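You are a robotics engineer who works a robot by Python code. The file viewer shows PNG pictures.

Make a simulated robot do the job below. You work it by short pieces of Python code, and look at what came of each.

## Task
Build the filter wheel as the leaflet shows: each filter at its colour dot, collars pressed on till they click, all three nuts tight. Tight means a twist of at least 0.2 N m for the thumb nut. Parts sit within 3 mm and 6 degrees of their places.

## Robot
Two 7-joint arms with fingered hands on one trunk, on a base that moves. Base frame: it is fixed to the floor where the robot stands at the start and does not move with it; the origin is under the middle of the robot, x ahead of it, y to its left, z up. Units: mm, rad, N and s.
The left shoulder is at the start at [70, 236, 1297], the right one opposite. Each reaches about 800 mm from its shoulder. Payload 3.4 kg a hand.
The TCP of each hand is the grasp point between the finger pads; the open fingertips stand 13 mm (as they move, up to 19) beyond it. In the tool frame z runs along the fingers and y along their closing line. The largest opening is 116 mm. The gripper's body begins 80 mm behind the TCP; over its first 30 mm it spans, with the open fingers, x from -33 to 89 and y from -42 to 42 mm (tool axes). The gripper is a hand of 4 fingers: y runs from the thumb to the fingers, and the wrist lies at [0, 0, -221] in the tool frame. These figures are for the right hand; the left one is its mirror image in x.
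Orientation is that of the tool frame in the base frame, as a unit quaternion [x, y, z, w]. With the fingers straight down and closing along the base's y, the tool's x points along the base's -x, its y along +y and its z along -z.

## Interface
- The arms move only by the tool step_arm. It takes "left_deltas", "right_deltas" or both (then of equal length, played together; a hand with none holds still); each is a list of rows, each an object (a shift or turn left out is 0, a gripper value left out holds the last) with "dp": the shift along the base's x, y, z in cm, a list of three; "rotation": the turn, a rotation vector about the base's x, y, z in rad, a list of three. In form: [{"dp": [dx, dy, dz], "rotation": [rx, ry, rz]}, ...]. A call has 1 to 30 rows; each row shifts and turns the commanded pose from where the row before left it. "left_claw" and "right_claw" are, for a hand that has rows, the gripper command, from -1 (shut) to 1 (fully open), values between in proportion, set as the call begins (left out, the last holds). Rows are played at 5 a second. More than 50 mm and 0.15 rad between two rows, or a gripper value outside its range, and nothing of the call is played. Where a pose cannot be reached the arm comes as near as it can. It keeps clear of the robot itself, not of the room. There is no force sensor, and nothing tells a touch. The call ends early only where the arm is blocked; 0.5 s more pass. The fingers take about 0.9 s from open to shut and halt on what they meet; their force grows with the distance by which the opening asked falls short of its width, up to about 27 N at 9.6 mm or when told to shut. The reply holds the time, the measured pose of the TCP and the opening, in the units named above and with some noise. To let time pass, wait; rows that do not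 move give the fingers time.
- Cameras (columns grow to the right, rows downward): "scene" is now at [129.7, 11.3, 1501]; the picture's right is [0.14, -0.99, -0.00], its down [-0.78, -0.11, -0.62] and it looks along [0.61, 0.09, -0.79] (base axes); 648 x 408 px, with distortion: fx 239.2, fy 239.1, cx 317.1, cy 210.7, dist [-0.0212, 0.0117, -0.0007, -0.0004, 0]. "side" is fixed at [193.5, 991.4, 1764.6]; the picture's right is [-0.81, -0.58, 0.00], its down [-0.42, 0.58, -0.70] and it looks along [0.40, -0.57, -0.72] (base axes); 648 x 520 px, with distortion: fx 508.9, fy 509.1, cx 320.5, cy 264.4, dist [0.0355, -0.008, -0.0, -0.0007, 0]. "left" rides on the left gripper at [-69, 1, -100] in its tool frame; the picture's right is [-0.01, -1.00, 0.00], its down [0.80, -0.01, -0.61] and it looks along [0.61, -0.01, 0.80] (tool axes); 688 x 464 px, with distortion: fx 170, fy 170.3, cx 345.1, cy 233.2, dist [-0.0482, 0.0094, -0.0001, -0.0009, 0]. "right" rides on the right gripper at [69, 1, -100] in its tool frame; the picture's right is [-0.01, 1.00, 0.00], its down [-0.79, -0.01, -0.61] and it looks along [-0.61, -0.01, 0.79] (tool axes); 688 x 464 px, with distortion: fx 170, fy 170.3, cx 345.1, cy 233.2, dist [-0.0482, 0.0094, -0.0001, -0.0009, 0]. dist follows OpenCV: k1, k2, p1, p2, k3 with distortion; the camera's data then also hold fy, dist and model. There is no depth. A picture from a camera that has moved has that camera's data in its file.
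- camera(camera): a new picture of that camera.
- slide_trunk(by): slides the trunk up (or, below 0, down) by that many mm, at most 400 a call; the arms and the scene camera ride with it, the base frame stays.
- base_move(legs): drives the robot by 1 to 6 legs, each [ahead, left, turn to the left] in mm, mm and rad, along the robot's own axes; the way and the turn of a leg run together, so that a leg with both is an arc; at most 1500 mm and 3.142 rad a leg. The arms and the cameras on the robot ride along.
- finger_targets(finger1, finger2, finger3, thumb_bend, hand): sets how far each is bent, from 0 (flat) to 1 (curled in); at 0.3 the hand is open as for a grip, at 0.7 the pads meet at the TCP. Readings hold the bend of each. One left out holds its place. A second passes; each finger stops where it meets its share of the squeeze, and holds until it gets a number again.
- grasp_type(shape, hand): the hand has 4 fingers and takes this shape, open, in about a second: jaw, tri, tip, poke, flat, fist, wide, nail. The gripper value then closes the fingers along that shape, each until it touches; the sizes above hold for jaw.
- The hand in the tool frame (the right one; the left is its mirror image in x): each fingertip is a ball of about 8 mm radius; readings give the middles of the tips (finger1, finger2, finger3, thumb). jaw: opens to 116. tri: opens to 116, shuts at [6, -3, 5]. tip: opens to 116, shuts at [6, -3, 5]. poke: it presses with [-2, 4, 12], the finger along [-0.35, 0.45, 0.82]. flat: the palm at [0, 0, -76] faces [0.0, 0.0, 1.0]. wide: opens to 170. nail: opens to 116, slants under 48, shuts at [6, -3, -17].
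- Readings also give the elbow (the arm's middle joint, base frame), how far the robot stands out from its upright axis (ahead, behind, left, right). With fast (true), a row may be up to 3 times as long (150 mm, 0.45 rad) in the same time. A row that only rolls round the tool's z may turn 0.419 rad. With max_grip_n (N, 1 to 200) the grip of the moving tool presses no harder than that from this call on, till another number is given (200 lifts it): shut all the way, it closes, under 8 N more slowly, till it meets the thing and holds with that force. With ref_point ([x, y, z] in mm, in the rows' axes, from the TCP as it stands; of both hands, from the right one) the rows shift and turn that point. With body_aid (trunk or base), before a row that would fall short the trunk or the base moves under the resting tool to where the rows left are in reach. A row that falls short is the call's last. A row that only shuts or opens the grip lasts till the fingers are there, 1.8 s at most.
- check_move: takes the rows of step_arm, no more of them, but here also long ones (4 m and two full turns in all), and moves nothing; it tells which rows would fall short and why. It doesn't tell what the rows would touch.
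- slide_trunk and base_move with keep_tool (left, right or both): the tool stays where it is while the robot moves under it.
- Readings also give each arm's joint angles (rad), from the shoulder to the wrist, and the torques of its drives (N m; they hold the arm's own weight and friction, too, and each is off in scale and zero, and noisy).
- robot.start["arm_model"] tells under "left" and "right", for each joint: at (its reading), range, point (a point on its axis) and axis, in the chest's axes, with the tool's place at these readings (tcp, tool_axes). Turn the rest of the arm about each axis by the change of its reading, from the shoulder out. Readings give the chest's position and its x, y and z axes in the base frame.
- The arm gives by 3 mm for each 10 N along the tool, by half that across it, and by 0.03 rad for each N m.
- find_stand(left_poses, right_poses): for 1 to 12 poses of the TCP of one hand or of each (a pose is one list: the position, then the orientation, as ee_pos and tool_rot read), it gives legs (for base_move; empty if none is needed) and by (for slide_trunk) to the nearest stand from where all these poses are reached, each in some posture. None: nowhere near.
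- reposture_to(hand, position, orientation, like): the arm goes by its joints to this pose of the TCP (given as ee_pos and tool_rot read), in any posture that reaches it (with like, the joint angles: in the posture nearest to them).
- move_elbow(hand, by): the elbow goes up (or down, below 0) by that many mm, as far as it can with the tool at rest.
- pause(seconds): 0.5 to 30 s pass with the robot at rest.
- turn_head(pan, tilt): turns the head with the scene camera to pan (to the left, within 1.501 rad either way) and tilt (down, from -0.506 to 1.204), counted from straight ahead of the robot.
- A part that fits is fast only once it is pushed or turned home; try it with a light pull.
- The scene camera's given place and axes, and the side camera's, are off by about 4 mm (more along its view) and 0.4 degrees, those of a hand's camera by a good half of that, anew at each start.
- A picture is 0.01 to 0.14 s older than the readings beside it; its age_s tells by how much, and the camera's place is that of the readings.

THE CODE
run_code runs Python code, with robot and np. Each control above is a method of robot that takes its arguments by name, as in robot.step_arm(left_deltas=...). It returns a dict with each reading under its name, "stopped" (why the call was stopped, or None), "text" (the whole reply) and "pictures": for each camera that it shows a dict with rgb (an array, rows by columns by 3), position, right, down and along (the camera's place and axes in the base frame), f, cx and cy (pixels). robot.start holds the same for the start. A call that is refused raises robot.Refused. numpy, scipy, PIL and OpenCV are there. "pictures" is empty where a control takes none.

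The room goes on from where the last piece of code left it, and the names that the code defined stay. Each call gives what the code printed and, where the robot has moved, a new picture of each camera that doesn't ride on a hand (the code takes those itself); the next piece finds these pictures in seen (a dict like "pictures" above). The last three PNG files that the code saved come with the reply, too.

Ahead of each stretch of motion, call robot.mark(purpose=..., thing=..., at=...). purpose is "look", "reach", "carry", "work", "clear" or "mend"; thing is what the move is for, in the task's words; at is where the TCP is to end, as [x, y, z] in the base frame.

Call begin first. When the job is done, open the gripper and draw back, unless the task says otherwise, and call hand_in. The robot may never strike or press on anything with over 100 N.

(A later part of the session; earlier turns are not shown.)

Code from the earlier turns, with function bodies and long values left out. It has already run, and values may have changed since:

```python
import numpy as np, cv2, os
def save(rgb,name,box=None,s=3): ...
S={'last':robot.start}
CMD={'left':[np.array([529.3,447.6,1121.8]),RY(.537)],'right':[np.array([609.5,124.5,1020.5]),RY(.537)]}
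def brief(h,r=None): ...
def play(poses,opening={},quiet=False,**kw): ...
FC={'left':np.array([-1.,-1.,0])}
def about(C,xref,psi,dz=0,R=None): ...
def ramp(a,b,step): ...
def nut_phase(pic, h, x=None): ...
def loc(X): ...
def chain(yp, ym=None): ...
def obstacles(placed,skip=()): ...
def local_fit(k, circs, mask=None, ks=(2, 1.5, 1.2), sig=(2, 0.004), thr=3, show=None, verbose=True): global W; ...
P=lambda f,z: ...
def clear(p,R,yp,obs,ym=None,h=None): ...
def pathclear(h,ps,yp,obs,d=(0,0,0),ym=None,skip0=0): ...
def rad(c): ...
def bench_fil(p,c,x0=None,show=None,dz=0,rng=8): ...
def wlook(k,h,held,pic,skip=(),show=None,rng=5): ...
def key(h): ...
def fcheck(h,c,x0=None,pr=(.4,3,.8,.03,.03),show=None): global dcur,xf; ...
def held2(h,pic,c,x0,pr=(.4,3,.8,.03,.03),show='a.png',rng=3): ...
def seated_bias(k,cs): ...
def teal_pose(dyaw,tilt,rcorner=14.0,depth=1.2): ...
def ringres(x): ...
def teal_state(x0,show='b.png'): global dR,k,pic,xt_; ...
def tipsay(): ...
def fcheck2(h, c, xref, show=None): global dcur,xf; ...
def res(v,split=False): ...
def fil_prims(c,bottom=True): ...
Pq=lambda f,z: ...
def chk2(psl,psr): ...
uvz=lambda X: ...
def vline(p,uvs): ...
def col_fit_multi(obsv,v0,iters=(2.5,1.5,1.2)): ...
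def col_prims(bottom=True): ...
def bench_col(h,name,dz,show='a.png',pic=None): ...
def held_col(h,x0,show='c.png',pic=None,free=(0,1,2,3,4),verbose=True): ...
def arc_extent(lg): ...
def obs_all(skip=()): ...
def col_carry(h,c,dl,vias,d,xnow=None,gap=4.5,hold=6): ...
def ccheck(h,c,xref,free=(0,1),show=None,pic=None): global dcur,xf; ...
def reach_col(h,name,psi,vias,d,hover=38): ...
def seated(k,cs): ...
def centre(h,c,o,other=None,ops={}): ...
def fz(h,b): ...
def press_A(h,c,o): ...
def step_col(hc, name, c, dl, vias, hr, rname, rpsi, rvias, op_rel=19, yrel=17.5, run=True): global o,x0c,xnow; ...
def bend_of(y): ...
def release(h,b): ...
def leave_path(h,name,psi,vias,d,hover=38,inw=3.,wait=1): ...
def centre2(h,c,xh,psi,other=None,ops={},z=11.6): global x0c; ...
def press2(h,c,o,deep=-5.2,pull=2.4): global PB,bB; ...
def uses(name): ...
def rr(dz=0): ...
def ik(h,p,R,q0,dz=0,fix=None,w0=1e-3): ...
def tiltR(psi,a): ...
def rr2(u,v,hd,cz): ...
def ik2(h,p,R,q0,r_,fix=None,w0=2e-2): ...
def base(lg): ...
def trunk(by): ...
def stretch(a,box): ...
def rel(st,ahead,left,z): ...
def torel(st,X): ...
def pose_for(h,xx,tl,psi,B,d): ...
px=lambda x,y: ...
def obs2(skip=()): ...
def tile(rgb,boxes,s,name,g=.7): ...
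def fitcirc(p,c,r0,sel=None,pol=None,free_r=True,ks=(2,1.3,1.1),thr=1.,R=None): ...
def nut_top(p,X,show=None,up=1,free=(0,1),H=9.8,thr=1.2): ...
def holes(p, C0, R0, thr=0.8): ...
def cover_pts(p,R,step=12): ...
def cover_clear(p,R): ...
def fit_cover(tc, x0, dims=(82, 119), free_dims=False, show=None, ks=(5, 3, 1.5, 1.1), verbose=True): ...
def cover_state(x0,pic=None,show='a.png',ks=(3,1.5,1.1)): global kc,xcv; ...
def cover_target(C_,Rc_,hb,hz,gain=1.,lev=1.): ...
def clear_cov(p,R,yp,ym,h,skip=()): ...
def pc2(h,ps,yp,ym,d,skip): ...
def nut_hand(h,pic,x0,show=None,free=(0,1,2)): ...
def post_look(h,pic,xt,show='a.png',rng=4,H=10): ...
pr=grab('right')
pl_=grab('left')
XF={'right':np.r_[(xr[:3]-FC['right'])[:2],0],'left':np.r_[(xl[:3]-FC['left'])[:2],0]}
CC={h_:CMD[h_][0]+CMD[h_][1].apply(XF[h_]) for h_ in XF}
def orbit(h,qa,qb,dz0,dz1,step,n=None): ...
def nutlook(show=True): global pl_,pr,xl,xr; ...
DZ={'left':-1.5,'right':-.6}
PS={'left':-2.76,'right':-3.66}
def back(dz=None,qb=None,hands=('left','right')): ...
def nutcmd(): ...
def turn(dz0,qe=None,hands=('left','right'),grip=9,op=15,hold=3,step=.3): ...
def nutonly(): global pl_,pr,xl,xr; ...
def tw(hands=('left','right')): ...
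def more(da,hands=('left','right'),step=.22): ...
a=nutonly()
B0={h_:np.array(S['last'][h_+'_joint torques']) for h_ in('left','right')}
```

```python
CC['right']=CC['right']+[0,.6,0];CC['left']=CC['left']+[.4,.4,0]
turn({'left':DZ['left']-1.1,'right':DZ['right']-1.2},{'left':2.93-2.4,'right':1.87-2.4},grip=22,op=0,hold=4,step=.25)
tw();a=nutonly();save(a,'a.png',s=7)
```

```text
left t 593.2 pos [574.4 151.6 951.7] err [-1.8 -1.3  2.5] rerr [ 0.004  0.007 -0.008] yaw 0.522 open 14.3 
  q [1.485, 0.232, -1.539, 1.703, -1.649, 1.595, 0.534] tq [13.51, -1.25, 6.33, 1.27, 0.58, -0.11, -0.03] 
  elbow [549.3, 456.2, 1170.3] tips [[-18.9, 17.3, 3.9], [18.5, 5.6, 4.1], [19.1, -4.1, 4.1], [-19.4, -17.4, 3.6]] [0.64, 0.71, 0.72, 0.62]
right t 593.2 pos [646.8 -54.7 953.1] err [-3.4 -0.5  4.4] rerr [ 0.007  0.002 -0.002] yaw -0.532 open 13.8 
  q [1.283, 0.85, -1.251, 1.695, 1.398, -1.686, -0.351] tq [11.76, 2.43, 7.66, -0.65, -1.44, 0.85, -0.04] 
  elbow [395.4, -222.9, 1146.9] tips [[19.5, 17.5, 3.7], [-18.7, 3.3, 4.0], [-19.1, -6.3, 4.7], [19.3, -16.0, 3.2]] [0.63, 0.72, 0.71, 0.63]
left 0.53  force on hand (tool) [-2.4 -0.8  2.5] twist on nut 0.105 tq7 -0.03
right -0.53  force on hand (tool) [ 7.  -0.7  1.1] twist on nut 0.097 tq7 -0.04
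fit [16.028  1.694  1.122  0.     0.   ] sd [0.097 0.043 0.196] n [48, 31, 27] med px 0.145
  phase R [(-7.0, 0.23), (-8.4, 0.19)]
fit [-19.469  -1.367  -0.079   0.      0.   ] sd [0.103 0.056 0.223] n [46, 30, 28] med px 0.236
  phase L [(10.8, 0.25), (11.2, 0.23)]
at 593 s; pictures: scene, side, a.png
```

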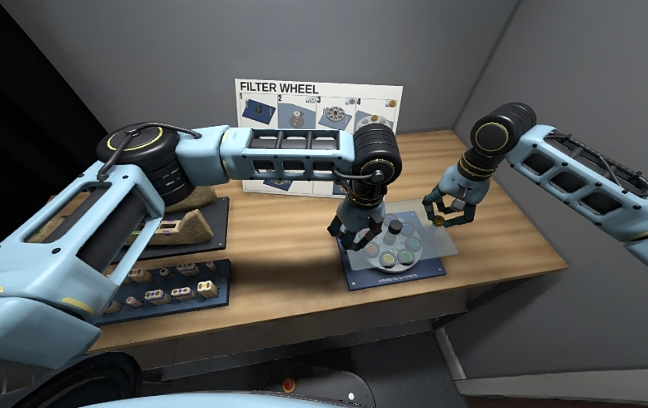

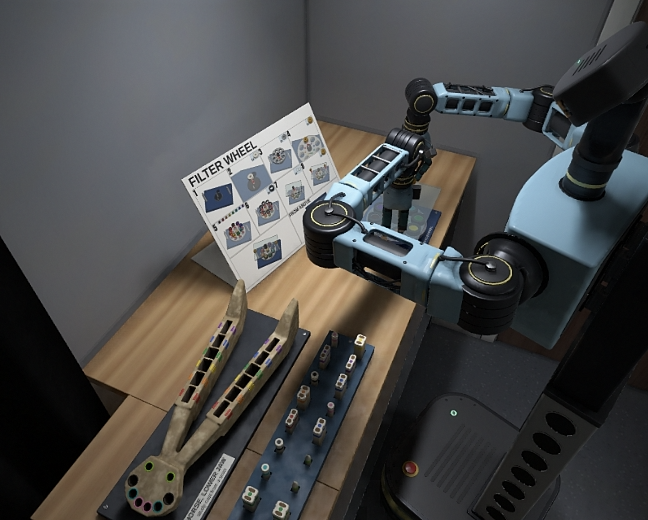

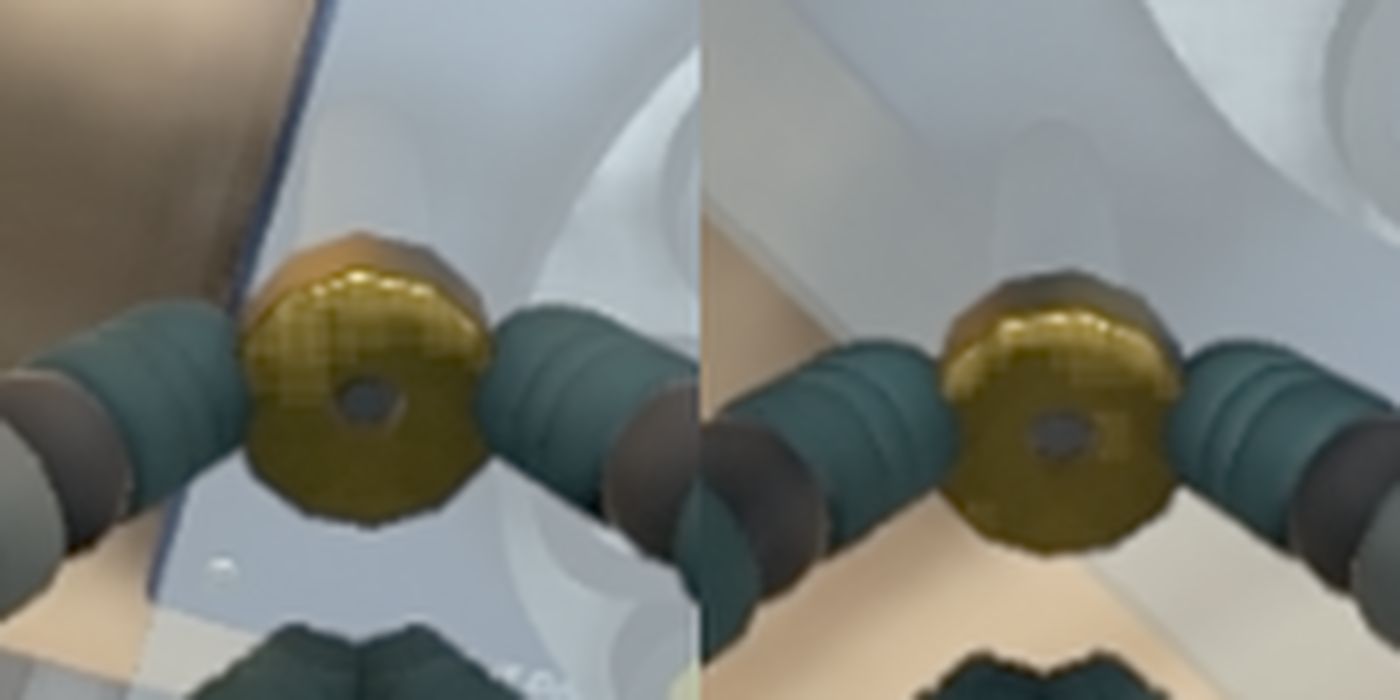

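```python
more({'left':1.2,'right':1.2})
tw();a=nutonly();save(a,'a.png',s=7)
```

```text
left t 595.2 pos [575.8 171.9 951.3] err [-1.8 -1.8  2.3] rerr [ 0.006 -0.002 -0.009] yaw -0.679 open 14.2 
  q [1.504, 0.305, -1.566, 1.775, -1.641, 1.574, -0.665] tq [13.79, -0.01, 6.03, 1.33, 0.53, 0.44, -0.04] 
  elbow [548.0, 475.6, 1176.9] tips [[-18.9, 17.3, 3.9], [18.5, 5.6, 4.1], [19.1, -4.1, 4.1], [-17.9, -16.8, 2.7]] [0.64, 0.71, 0.72, 0.62]
right t 595.2 pos [627.9 -62.2 951.8] err [-3.   1.2  3.3] rerr [0.    0.003 0.002] yaw -1.728 open 13.6 
  q [1.241, 0.911, -1.216, 1.778, 1.391, -1.698, 0.862] tq [11.57, 4.37, 6.84, -1.31, -1.67, 0.05, 0.04] 
  elbow [378.2, -233.5, 1144.7] tips [[18.8, 16.0, 4.4], [-18.7, 3.3, 4.0], [-19.1, -6.3, 4.7], [19.3, -16.5, 4.0]] [0.64, 0.72, 0.71, 0.63]
left -0.67  force on hand (tool) [-3.2 -0.4  3.4] twist on nut 0.106 tq7 -0.04
right -1.73  force on hand (tool) [ 5.3 -5.2  1.1] twist on nut 0.092 tq7 0.04
fit [16.155  0.293  1.026  0.     0.   ] sd [0.103 0.044 0.206] n [49, 31, 28] med px 0.182
  phase R [(-6.8, 0.26), (-8.5, 0.19)]
fit [-19.606  -1.18   -0.168   0.      0.   ] sd [0.088 0.039 0.198] n [51, 31, 28] med px 0.164
  phase L [(13.5, 0.24), (13.4, 0.23)]
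at 595 s; pictures: scene, side, a.png
```

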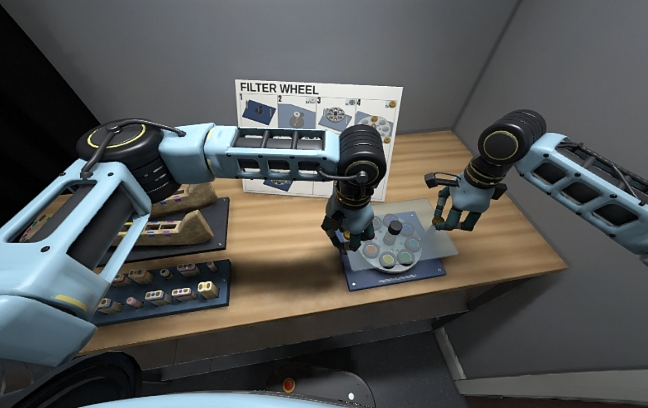

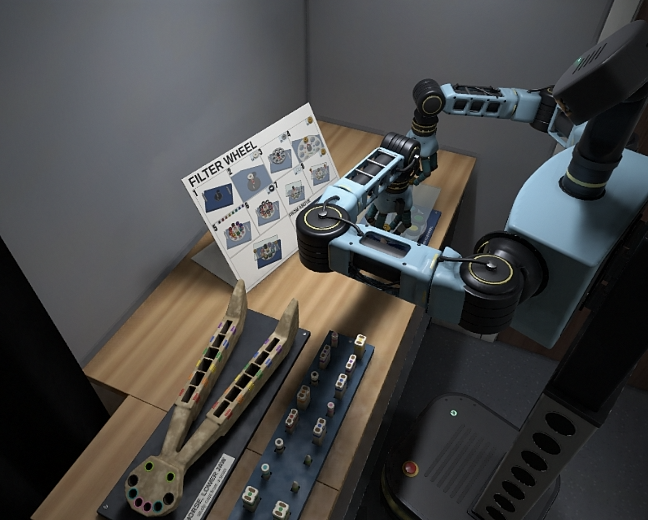

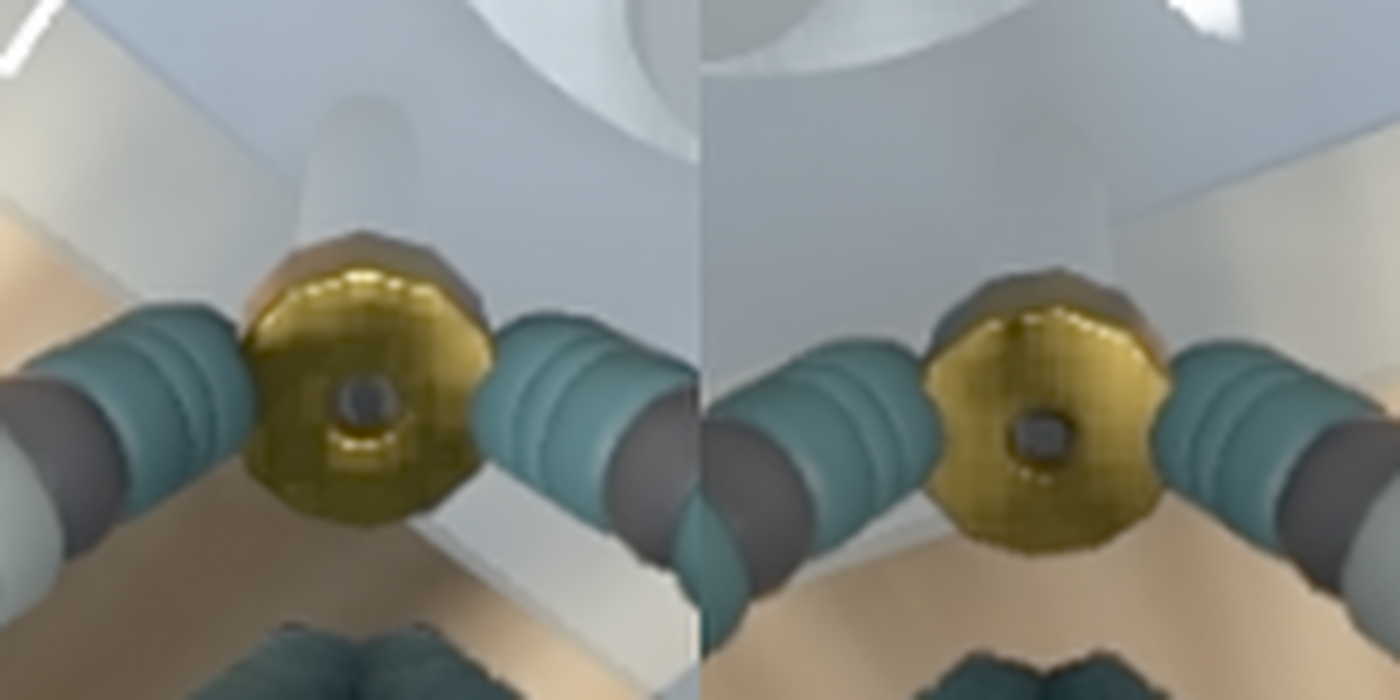

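```python
CC['right']=CC['right']+[0,-.3,0]
more({'left':1.1,'right':1.0})
tw();a=nutonly();save(a,'a.png',s=7)
```

```text
left t 597.1 pos [592.8 179.1 950.9] err [-2.9 -1.3  2. ] rerr [ 0.004 -0.005 -0.001] yaw -1.771 open 14.2 
  q [1.522, 0.326, -1.576, 1.738, -1.627, 1.56, -1.813] tq [13.6, -0.56, 5.45, 0.84, 0.26, 0.45, -0.13] 
  elbow [546.8, 479.6, 1178.7] tips [[-18.9, 17.3, 3.9], [18.5, 5.6, 4.1], [19.1, -4.1, 4.1], [-17.9, -16.8, 2.7]] [0.64, 0.71, 0.72, 0.62]
right t 597.1 pos [614.5 -52.5 953.1] err [-2.   0.2  4.7] rerr [-0.004  0.007 -0.003] yaw -2.733 open 13.6 
  q [1.204, 0.916, -1.178, 1.848, 1.384, -1.726, 1.922] tq [11.05, 3.43, 6.68, -0.15, -0.77, -0.59, 0.0] 
  elbow [373.7, -238.0, 1134.7] tips [[19.0, 16.8, 4.4], [-18.7, 3.3, 4.0], [-19.1, -6.3, 4.7], [19.3, -16.5, 4.0]] [0.64, 0.72, 0.71, 0.63]
left -1.77  force on hand (tool) [-1.9  1.4  1.7] twist on nut 0.163 tq7 -0.13
right -2.73  force on hand (tool) [ 2.3 -4.2  2.8] twist on nut 0.07 tq7 0.0
fit [15.724  0.464  1.517  0.     0.   ] sd [0.101 0.046 0.208] n [48, 31, 28] med px 0.182
  phase R [(-7.9, 0.19), (-8.4, 0.21)]
fit [-19.539  -1.113  -0.336   0.      0.   ] sd [0.098 0.042 0.208] n [50, 31, 29] med px 0.21
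  phase L [(12.9, 0.27), (13.4, 0.26)]
at 597 s; pictures: scene, side, a.png
```

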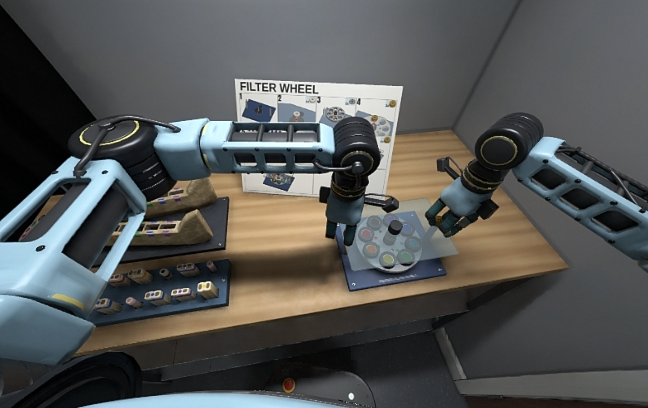

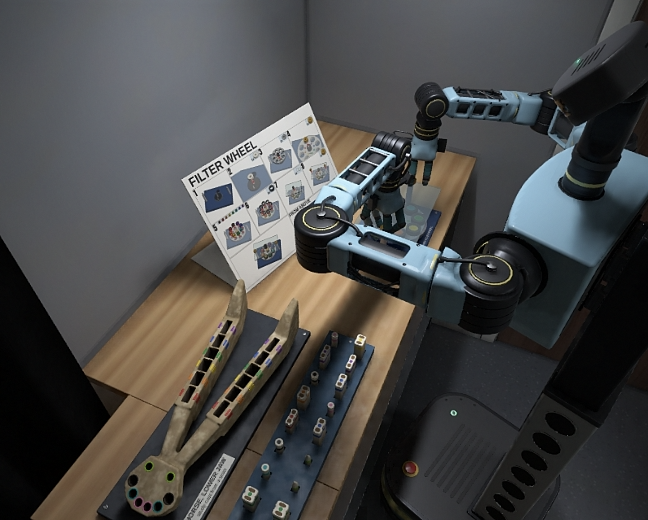

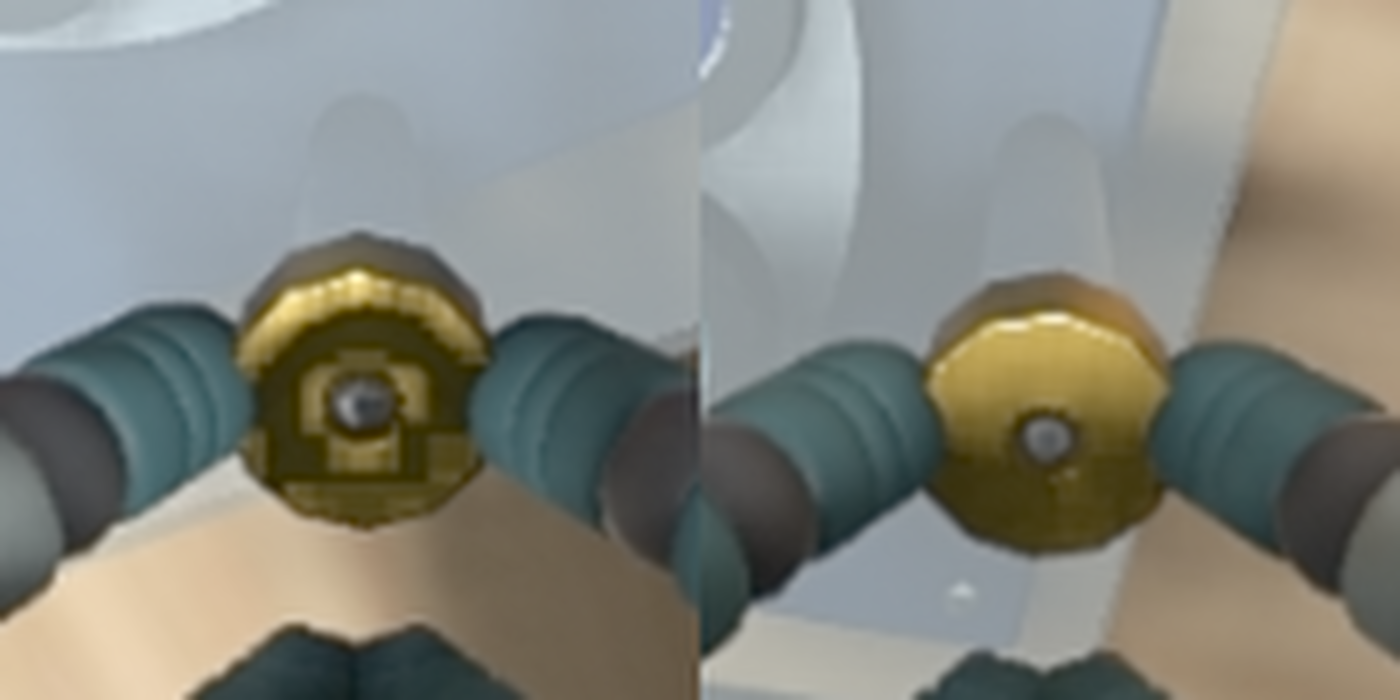

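```python
more({'left':.5,'right':.93})
tw();a=nutonly();save(a,'a.png',s=7)
```

```text
left t 599.0 pos [602.2 175.1 952.5] err [-1.7 -1.4  3.7] rerr [ 0.002 -0.008  0.002] yaw -2.268 open 14.3 
  q [1.527, 0.311, -1.581, 1.698, -1.623, 1.553, -2.334] tq [13.18, -0.35, 5.43, 0.95, 0.43, 0.5, -0.26] 
  elbow [547.4, 477.5, 1179.7] tips [[-18.9, 17.3, 3.9], [18.5, 5.6, 4.1], [19.1, -4.1, 4.1], [-19.3, -17.1, 2.0]] [0.64, 0.71, 0.72, 0.62]
right t 599.0 pos [616.7 -37.  952.6] err [-0.6 -1.2  4.4] rerr [0.006 0.009 0.001] yaw 2.624 open 13.6 
  q [1.168, 0.871, -1.136, 1.848, 1.36, -1.751, 2.88] tq [10.11, 3.42, 6.59, 0.38, -0.46, -0.39, 0.03] 
  elbow [382.0, -226.4, 1128.6] tips [[19.0, 16.8, 4.4], [-18.7, 3.3, 4.0], [-19.1, -6.3, 4.7], [19.3, -16.5, 4.0]] [0.64, 0.72, 0.71, 0.63]
left -2.27  force on hand (tool) [-0.7  2.8  1.5] twist on nut 0.266 tq7 -0.26
right -3.66  force on hand (tool) [-1.1 -3.   1.5] twist on nut 0.124 tq7 0.03
fit [15.344  0.565  1.325  0.     0.   ] sd [0.108 0.048 0.207] n [47, 31, 28] med px 0.172
  phase R [(-10.9, 0.22), (-10.8, 0.16)]
fit [-19.636  -1.07   -0.136   0.      0.   ] sd [0.092 0.04  0.194] n [50, 31, 28] med px 0.171
  phase L [(9.2, 0.26), (9.5, 0.17)]
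at 599 s; pictures: scene, side, a.png
```

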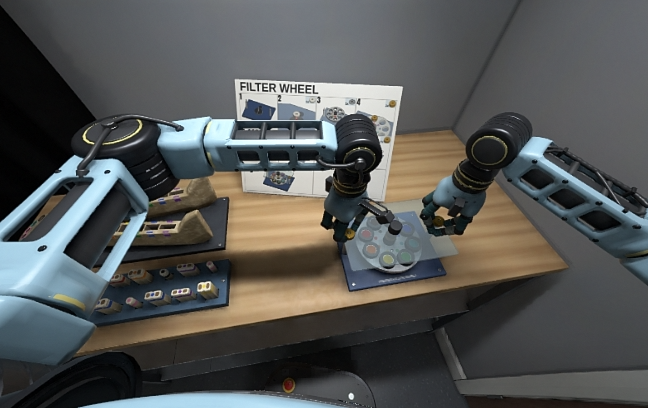

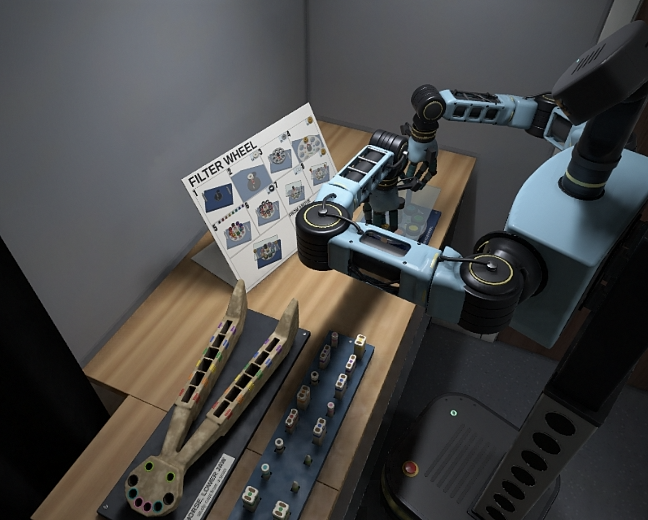

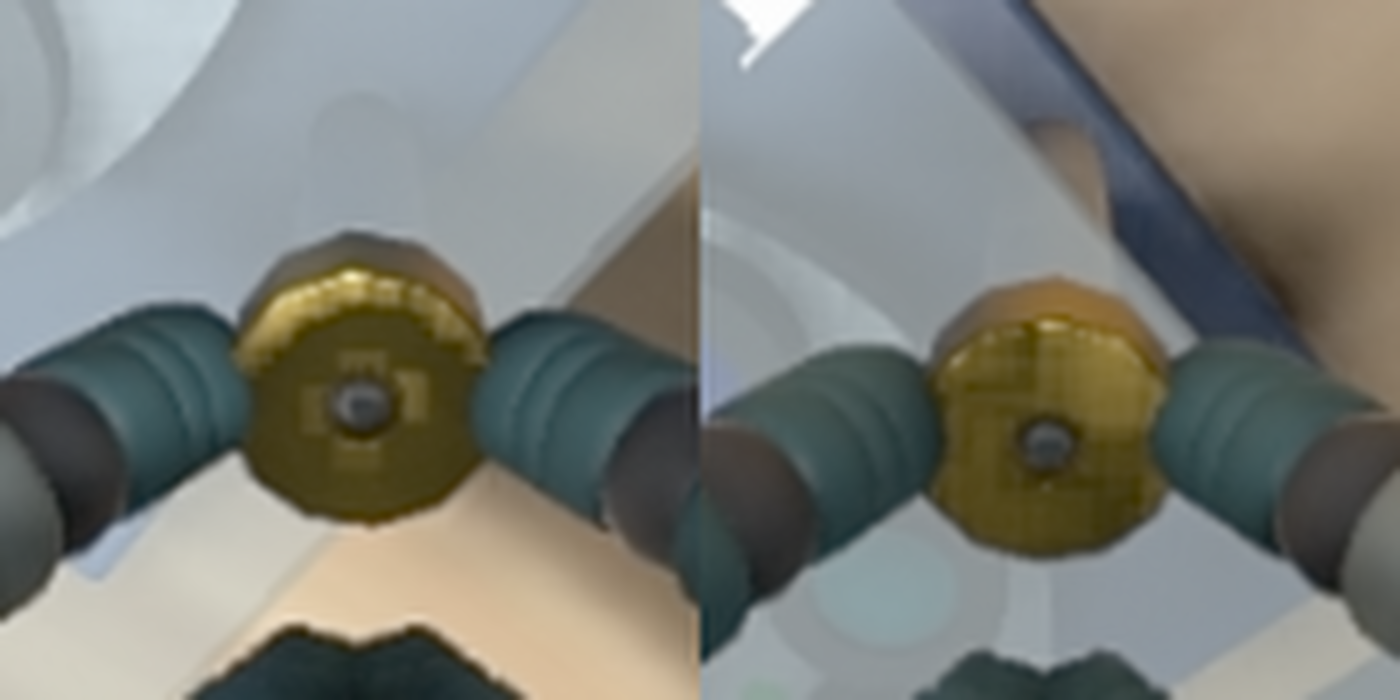

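```python
n=7
psr=[tuple(CMD['right'])]+orbit('right',PS['right'],-1.83,DZ['right'],DZ['right']-.6,.42,n-1)
psl=orbit('left',PS['left'],-2.70,DZ['left'],DZ['left']-.05,.2,n)
r=play({'left':psl,'right':psr},{'right':35},True,fast=True)
PS.update(left=-2.70,right=-1.83);DZ['left']-=.05;DZ['right']-=.6
brief('left');brief('right');B0['right']=np.array(r['right_joint torques'])
tw(('left',));a=nutonly();save(a,'a.png',s=7);nutcmd()
```

```text
left t 602.0 pos [604.5 167.5 950.8] err [-4.3 -2.8  2.1] rerr [-0.002 -0.    -0.002] yaw -2.702 open 13.9 
  q [1.529, 0.288, -1.581, 1.662, -1.613, 1.546, -2.786] tq [14.71, 2.31, 5.2, -1.37, -1.09, 1.16, -0.15] 
  elbow [546.0, 470.5, 1181.8] tips [[-18.9, 17.3, 3.9], [18.5, 5.6, 4.1], [19.1, -4.1, 4.1], [-18.4, -17.5, 4.4]] [0.64, 0.71, 0.72, 0.63]
right t 602.0 pos [626.9 -64.1 950.3] err [-2.2 -0.7  2.7] rerr [ 0.001 -0.002 -0.005] yaw -1.835 open 36.2 
  q [1.227, 0.913, -1.201, 1.785, 1.384, -1.705, 0.972] tq [9.53, 1.04, 6.4, 0.67, 0.07, 0.09, -0.15] 
  elbow [380.1, -237.4, 1139.4] tips [[19.1, 24.9, 3.6], [-19.1, 24.8, 4.6], [-18.7, -24.5, 4.2], [18.5, -26.4, 4.2]] [0.58, 0.59, 0.58, 0.57]
left -2.7  force on hand (tool) [-6.7  3.1  1.9] twist on nut 0.151 tq7 -0.15
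fit [13.958  0.203  3.263  0.     0.   ] sd [0.165 0.059 0.3  ] n [48, 26, 19] med px 0.323
  phase R [(-8.8, 0.35), (-0.4, 0.3)]
fit [-19.355  -1.2     1.168   0.      0.   ] sd [0.155 0.059 0.398] n [24, 10, 28] med px 0.222
  phase L [(-5.0, 0.85), (11.1, 1.11)]
left nut top cmd [592.08 162.61 947.58] minus CC [-0.01  0.29 -8.55]
right nut top cmd [632.85 -47.14 945.27] minus CC [-0.95 -2.07 -8.62]
at 602 s; pictures: scene, side, a.png
```

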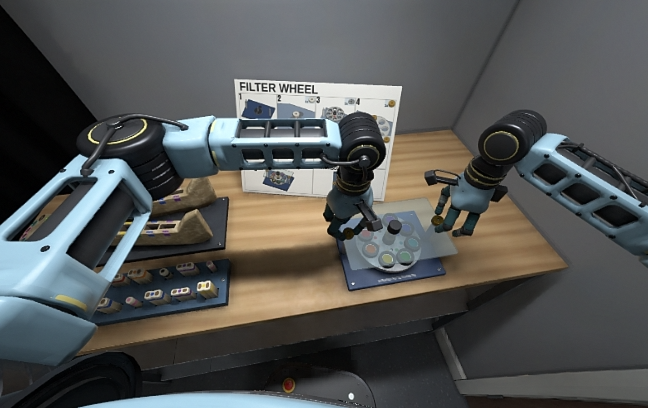

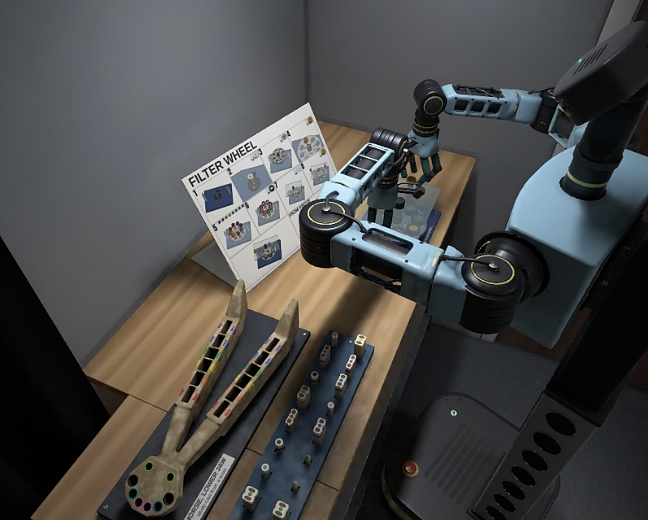

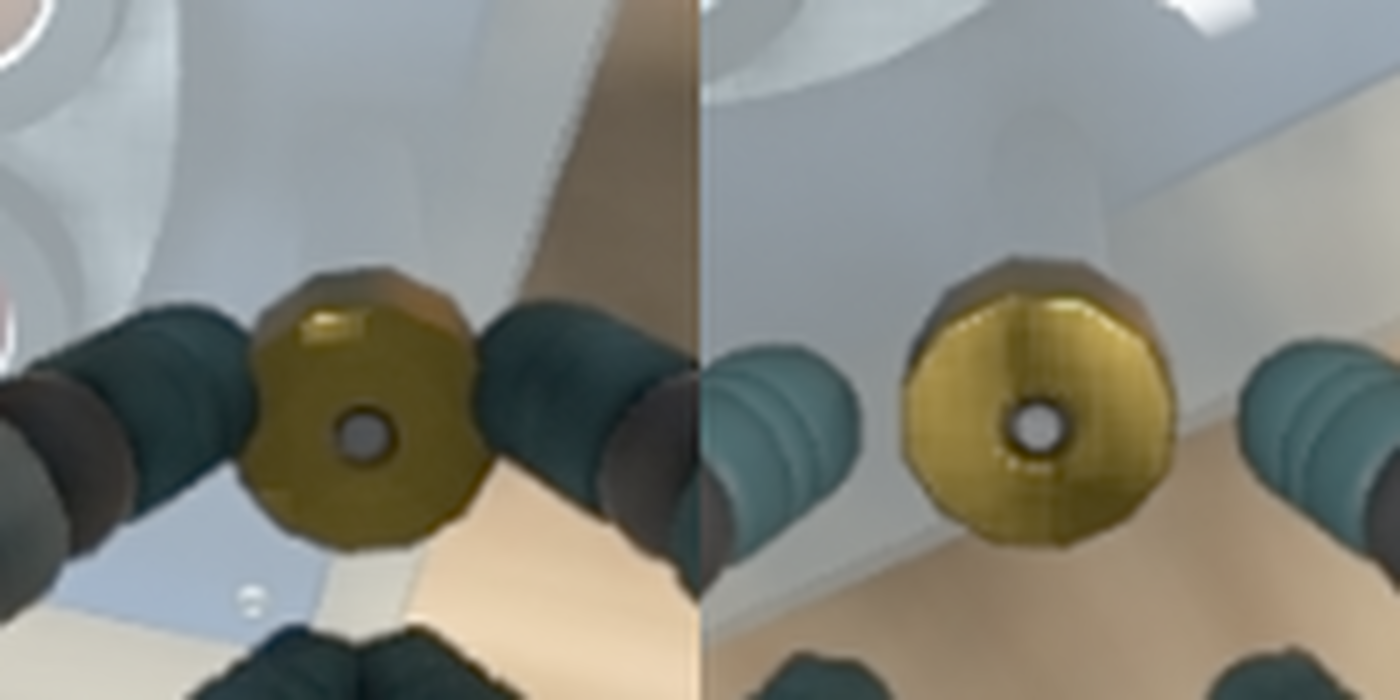

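```python
xl=nut_hand('left',pl_,np.array([-16.3,-1.2,0.]),show='a.png');xl=nut_hand('left',pl_,xl,show='a.png');print(nut_phase(pl_,'left',xl))
xr=nut_hand('right',pr,np.array([17.,0,0.]),show='b.png');xr=nut_hand('right',pr,xr,show='b.png');print(nut_phase(pr,'right',xr))
nutcmd();print(DZ)
```

```text
fit [-16.592  -1.129  -0.369   0.      0.   ] sd [0.092 0.037 0.187] n [47, 31, 27] med px 0.137
fit [-16.591  -1.131  -0.369   0.      0.   ] sd [0.092 0.037 0.187] n [47, 31, 27] med px 0.137
[(-6.1, 0.26), (-6.3, 0.19)]
fit [17.916 -0.288 -0.334  0.     0.   ] sd [0.09  0.038 0.187] n [51, 32, 28] med px 0.152
fit [17.918 -0.289 -0.337  0.     0.   ] sd [0.089 0.038 0.187] n [51, 32, 28] med px 0.152
[(4.1, 0.27), (5.0, 0.23)]
left nut top cmd [594.61 163.73 949.12] minus CC [ 2.51  1.4  -7.01]
right nut top cmd [633.39 -43.18 948.87] minus CC [-0.41  1.88 -5.02]
{'left': -7.382293096350478, 'right': -6.259508591619192}
at 602 s; pictures: a.png, b.png
```

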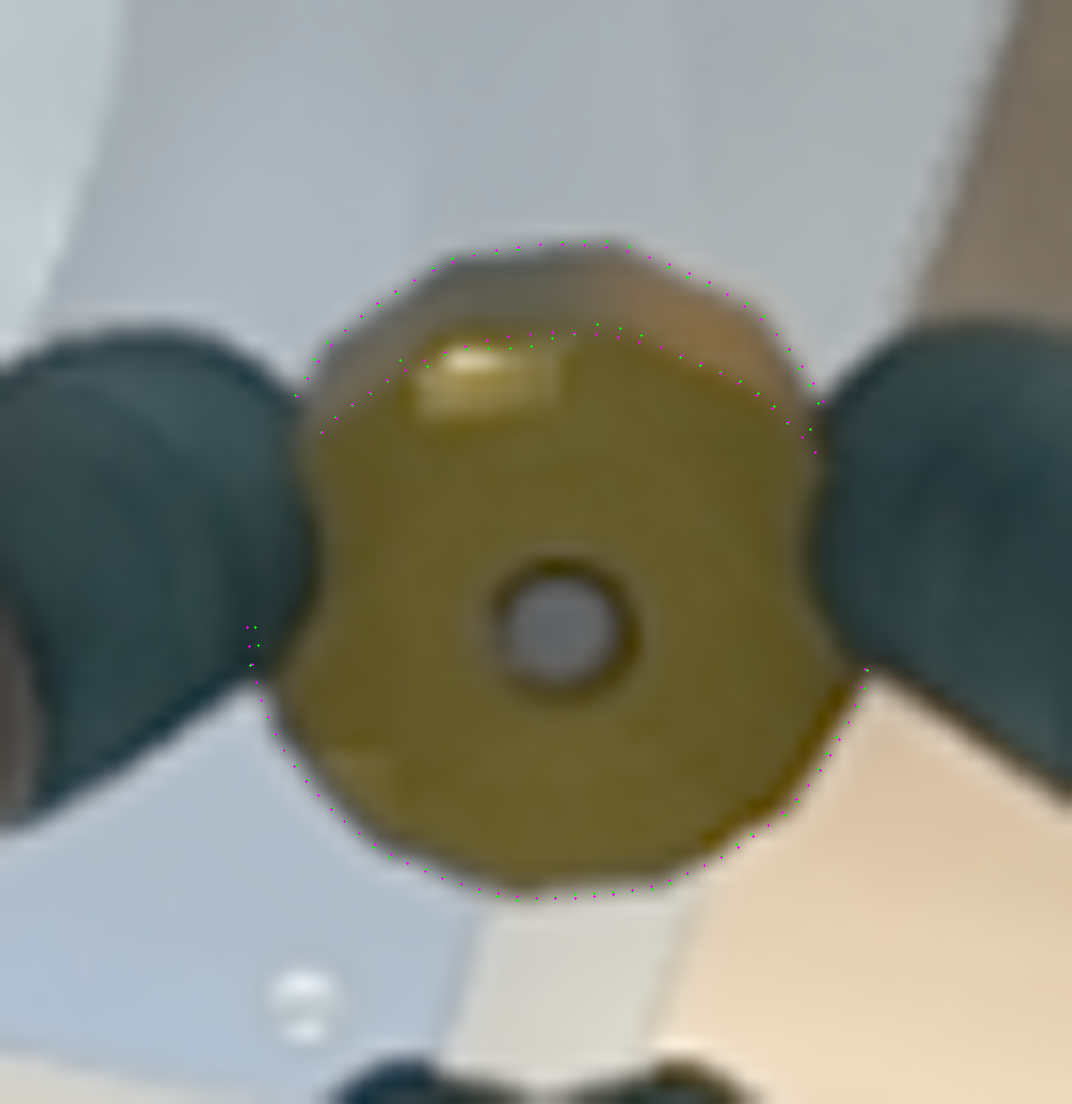

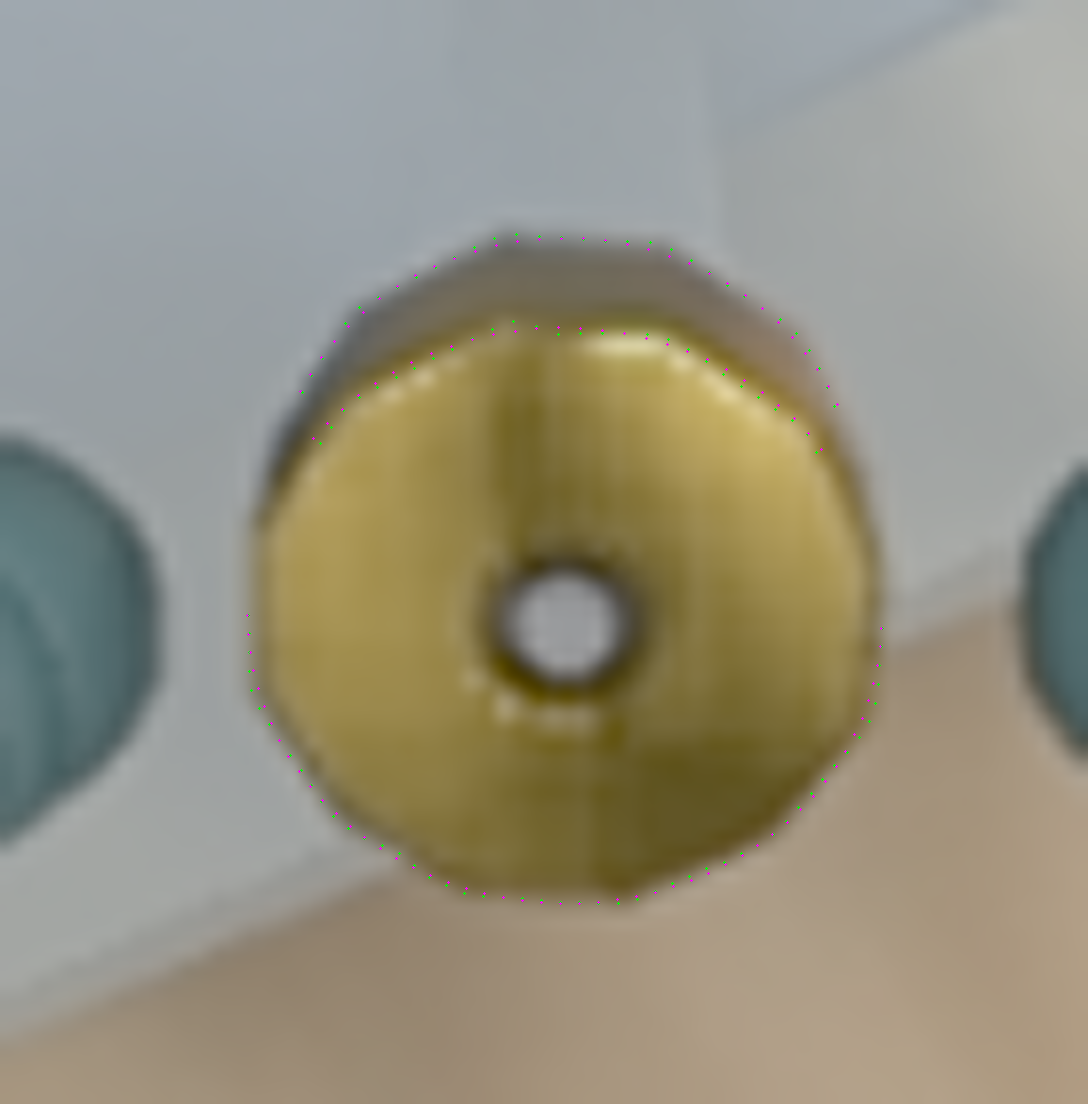

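```python
CC['right']=CC['right']+[-.35,1.6,0];DZ['right']+=.7
psr=[about(CC['right'],XF['right'],PS['right'],DZ['right'])]*5+orbit('right',PS['right'],PS['right']-.7,DZ['right'],DZ['right']-.1,.16)
psl=[tuple(CMD['left'])]*2+orbit('left',PS['left'],-1.5,DZ['left'],DZ['left']+.3,.25)
r=play({'left':psl,'right':psr},{'right':0,'left':35},True,fast=True,max_grip_n=25)
PS['right']-=.7;DZ['right']-=.1;PS['left']=-1.5;DZ['left']+=.3
brief('left');brief('right');B0['left']=np.array(r['left_joint torques'])
xr=np.array([16.2,.6,.5]);xl=np.array([-19.5,-1,0.])
tw(('right',));a=nutonly();a=nutonly();save(a,'a.png',s=7);nutcmd()
```

```text
left t 604.9 pos [590.1 179.9 952.2] err [-0.6 -0.8  3.2] rerr [ 0.003  0.    -0.006] yaw -1.506 open 34.3 
  q [1.515, 0.332, -1.567, 1.756, -1.63, 1.569, -1.538] tq [13.27, 0.07, 5.66, 0.47, 0.0, -0.06, 0.03] 
  elbow [546.5, 482.6, 1176.7] tips [[-19.5, 26.0, 4.7], [18.5, 24.6, 5.2], [18.7, -25.0, 4.1], [-18.8, -26.4, 5.4]] [0.58, 0.58, 0.58, 0.58]
right t 604.9 pos [617.4 -53.7 950.7] err [-0.6  0.7  2.5] rerr [-0.002 -0.001 -0.   ] yaw -2.53 open 13.6 
  q [1.204, 0.918, -1.183, 1.84, 1.381, -1.716, 1.71] tq [9.43, 2.48, 5.62, 0.58, 0.43, -1.15, -0.14] 
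  elbow [375.4, -237.0, 1137.9] tips [[19.2, 17.0, 3.8], [-19.8, 4.7, 4.0], [-19.0, -3.8, 4.0], [18.9, -16.2, 3.3]] [0.64, 0.72, 0.72, 0.63]
right -2.53  force on hand (tool) [5.8 0.8 1.9] twist on nut 0.025 tq7 -0.14
fit [14.942  0.353  1.046  0.     0.   ] sd [0.129 0.052 0.252] n [44, 25, 22] med px 0.24
  phase R [(-0.8, 0.3), (12.4, 0.11)]
fit [-19.536  -0.656   1.082   0.      0.   ] sd [0.146 0.065 0.318] n [44, 27, 22] med px 0.427
  phase L [(3.3, 0.3), (-8.6, 0.27)]
fit [14.78   0.252  1.205  0.     0.   ] sd [0.136 0.053 0.264] n [47, 30, 26] med px 0.265
  phase R [(-1.0, 0.24), (10.0, 0.1)]
fit [-19.211  -0.498   1.868   0.      0.   ] sd [0.122 0.048 0.262] n [49, 26, 19] med px 0.296
  phase L [(4.6, 0.32), (-9.0, 0.3)]
left nut top cmd [592.52 162.61 947.18] minus CC [ 0.42  0.28 -8.95]
right nut top cmd [632.09 -44.01 947.92] minus CC [-1.36 -0.54 -5.96]
at 605 s; pictures: scene, side, a.png
```

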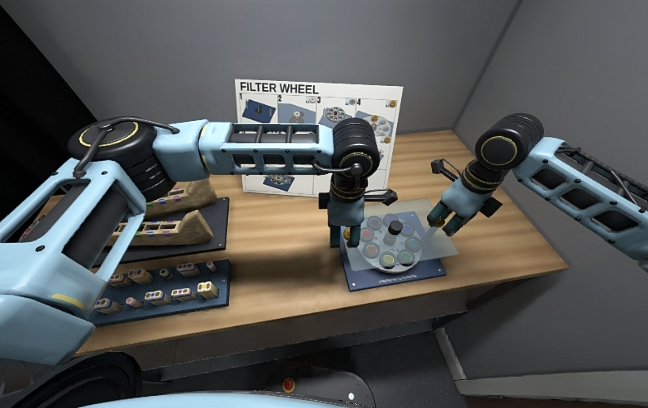

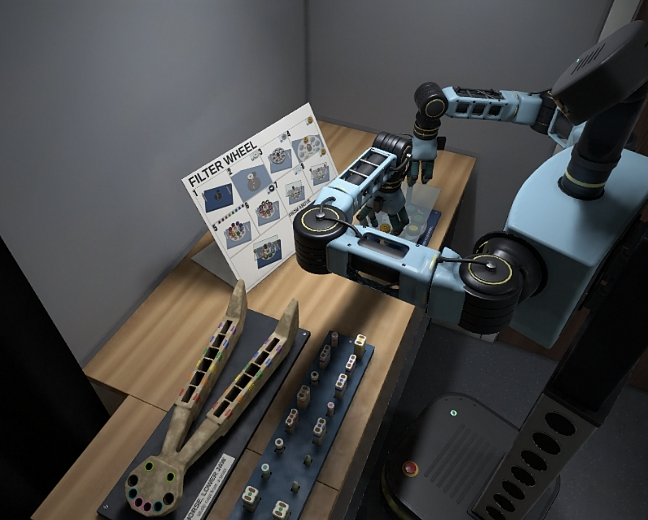

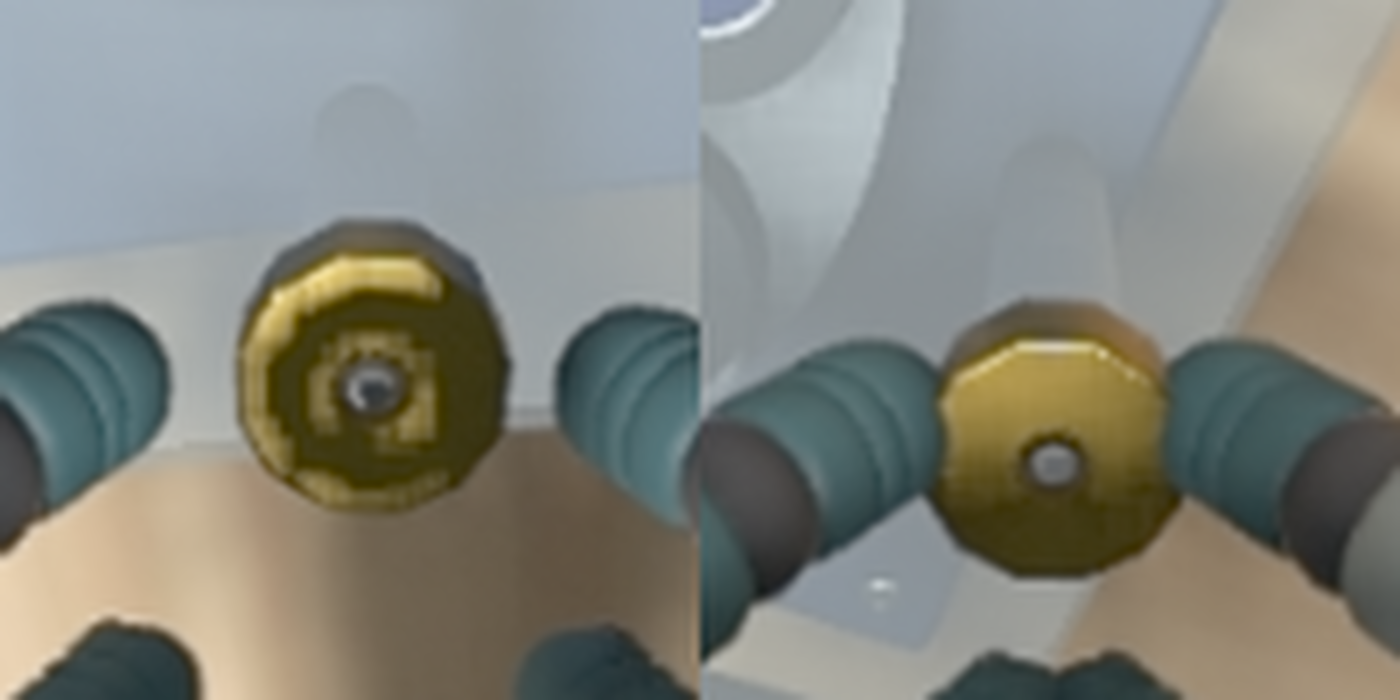

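```python
def nut_best(h,pic,x0,show=None):
    import io,contextlib
    best=None
    for dx in(-3,-1.5,0,1.5,3):
        for dy in(-1.2,0,1.2):
            buf=io.StringIO()
            try:
                with contextlib.redirect_stdout(buf):
                    x=nut_hand(h,pic,np.array(x0[:3])+[dx,dy,0]);x=nut_hand(h,pic,x)
            except Exception as e: continue
            t=buf.getvalue().strip().split('\n')[-1];m=float(t.split('med px')[1]);n=sum(eval(t.split(' n ')[1].split('med')[0]))
            sc=m+(110-n)*.004
            if best is None or sc<best[0]: best=(sc,x)
    x=nut_hand(h,pic,best[1],show=show);print('  ',h,'finger terms',(x[:3]-FC[h]).round(2),'phase',nut_phase(pic,h,x));return x
xr=nut_best('right',pr,[15,.5,0.],'b.png');xl=nut_best('left',pl_,[-19.5,-1,0.],'a.png');nutcmd();print(DZ)
```

```text
fit [13.751  1.138  0.278  0.     0.   ] sd [0.097 0.04  0.187] n [46, 31, 28] med px 0.135
   right finger terms [16.45  0.44 -0.62] phase [(2.6, 0.23), (2.5, 0.2)]
fit [-20.904  -1.861  -0.011   0.      0.   ] sd [0.089 0.038 0.191] n [52, 32, 26] med px 0.169
   left finger terms [-19.9   -0.86  -0.01] phase [(1.6, 0.25), (3.3, 0.18)]
left nut top cmd [591.28 160.83 949.06] minus CC [-0.82 -1.5  -7.07]
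right nut top cmd [631.76 -45.32 948.85] minus CC [-1.69 -1.86 -5.04]
{'left': -7.082293096350478, 'right': -5.659508591619192}
at 605 s; pictures: b.png, a.png
```

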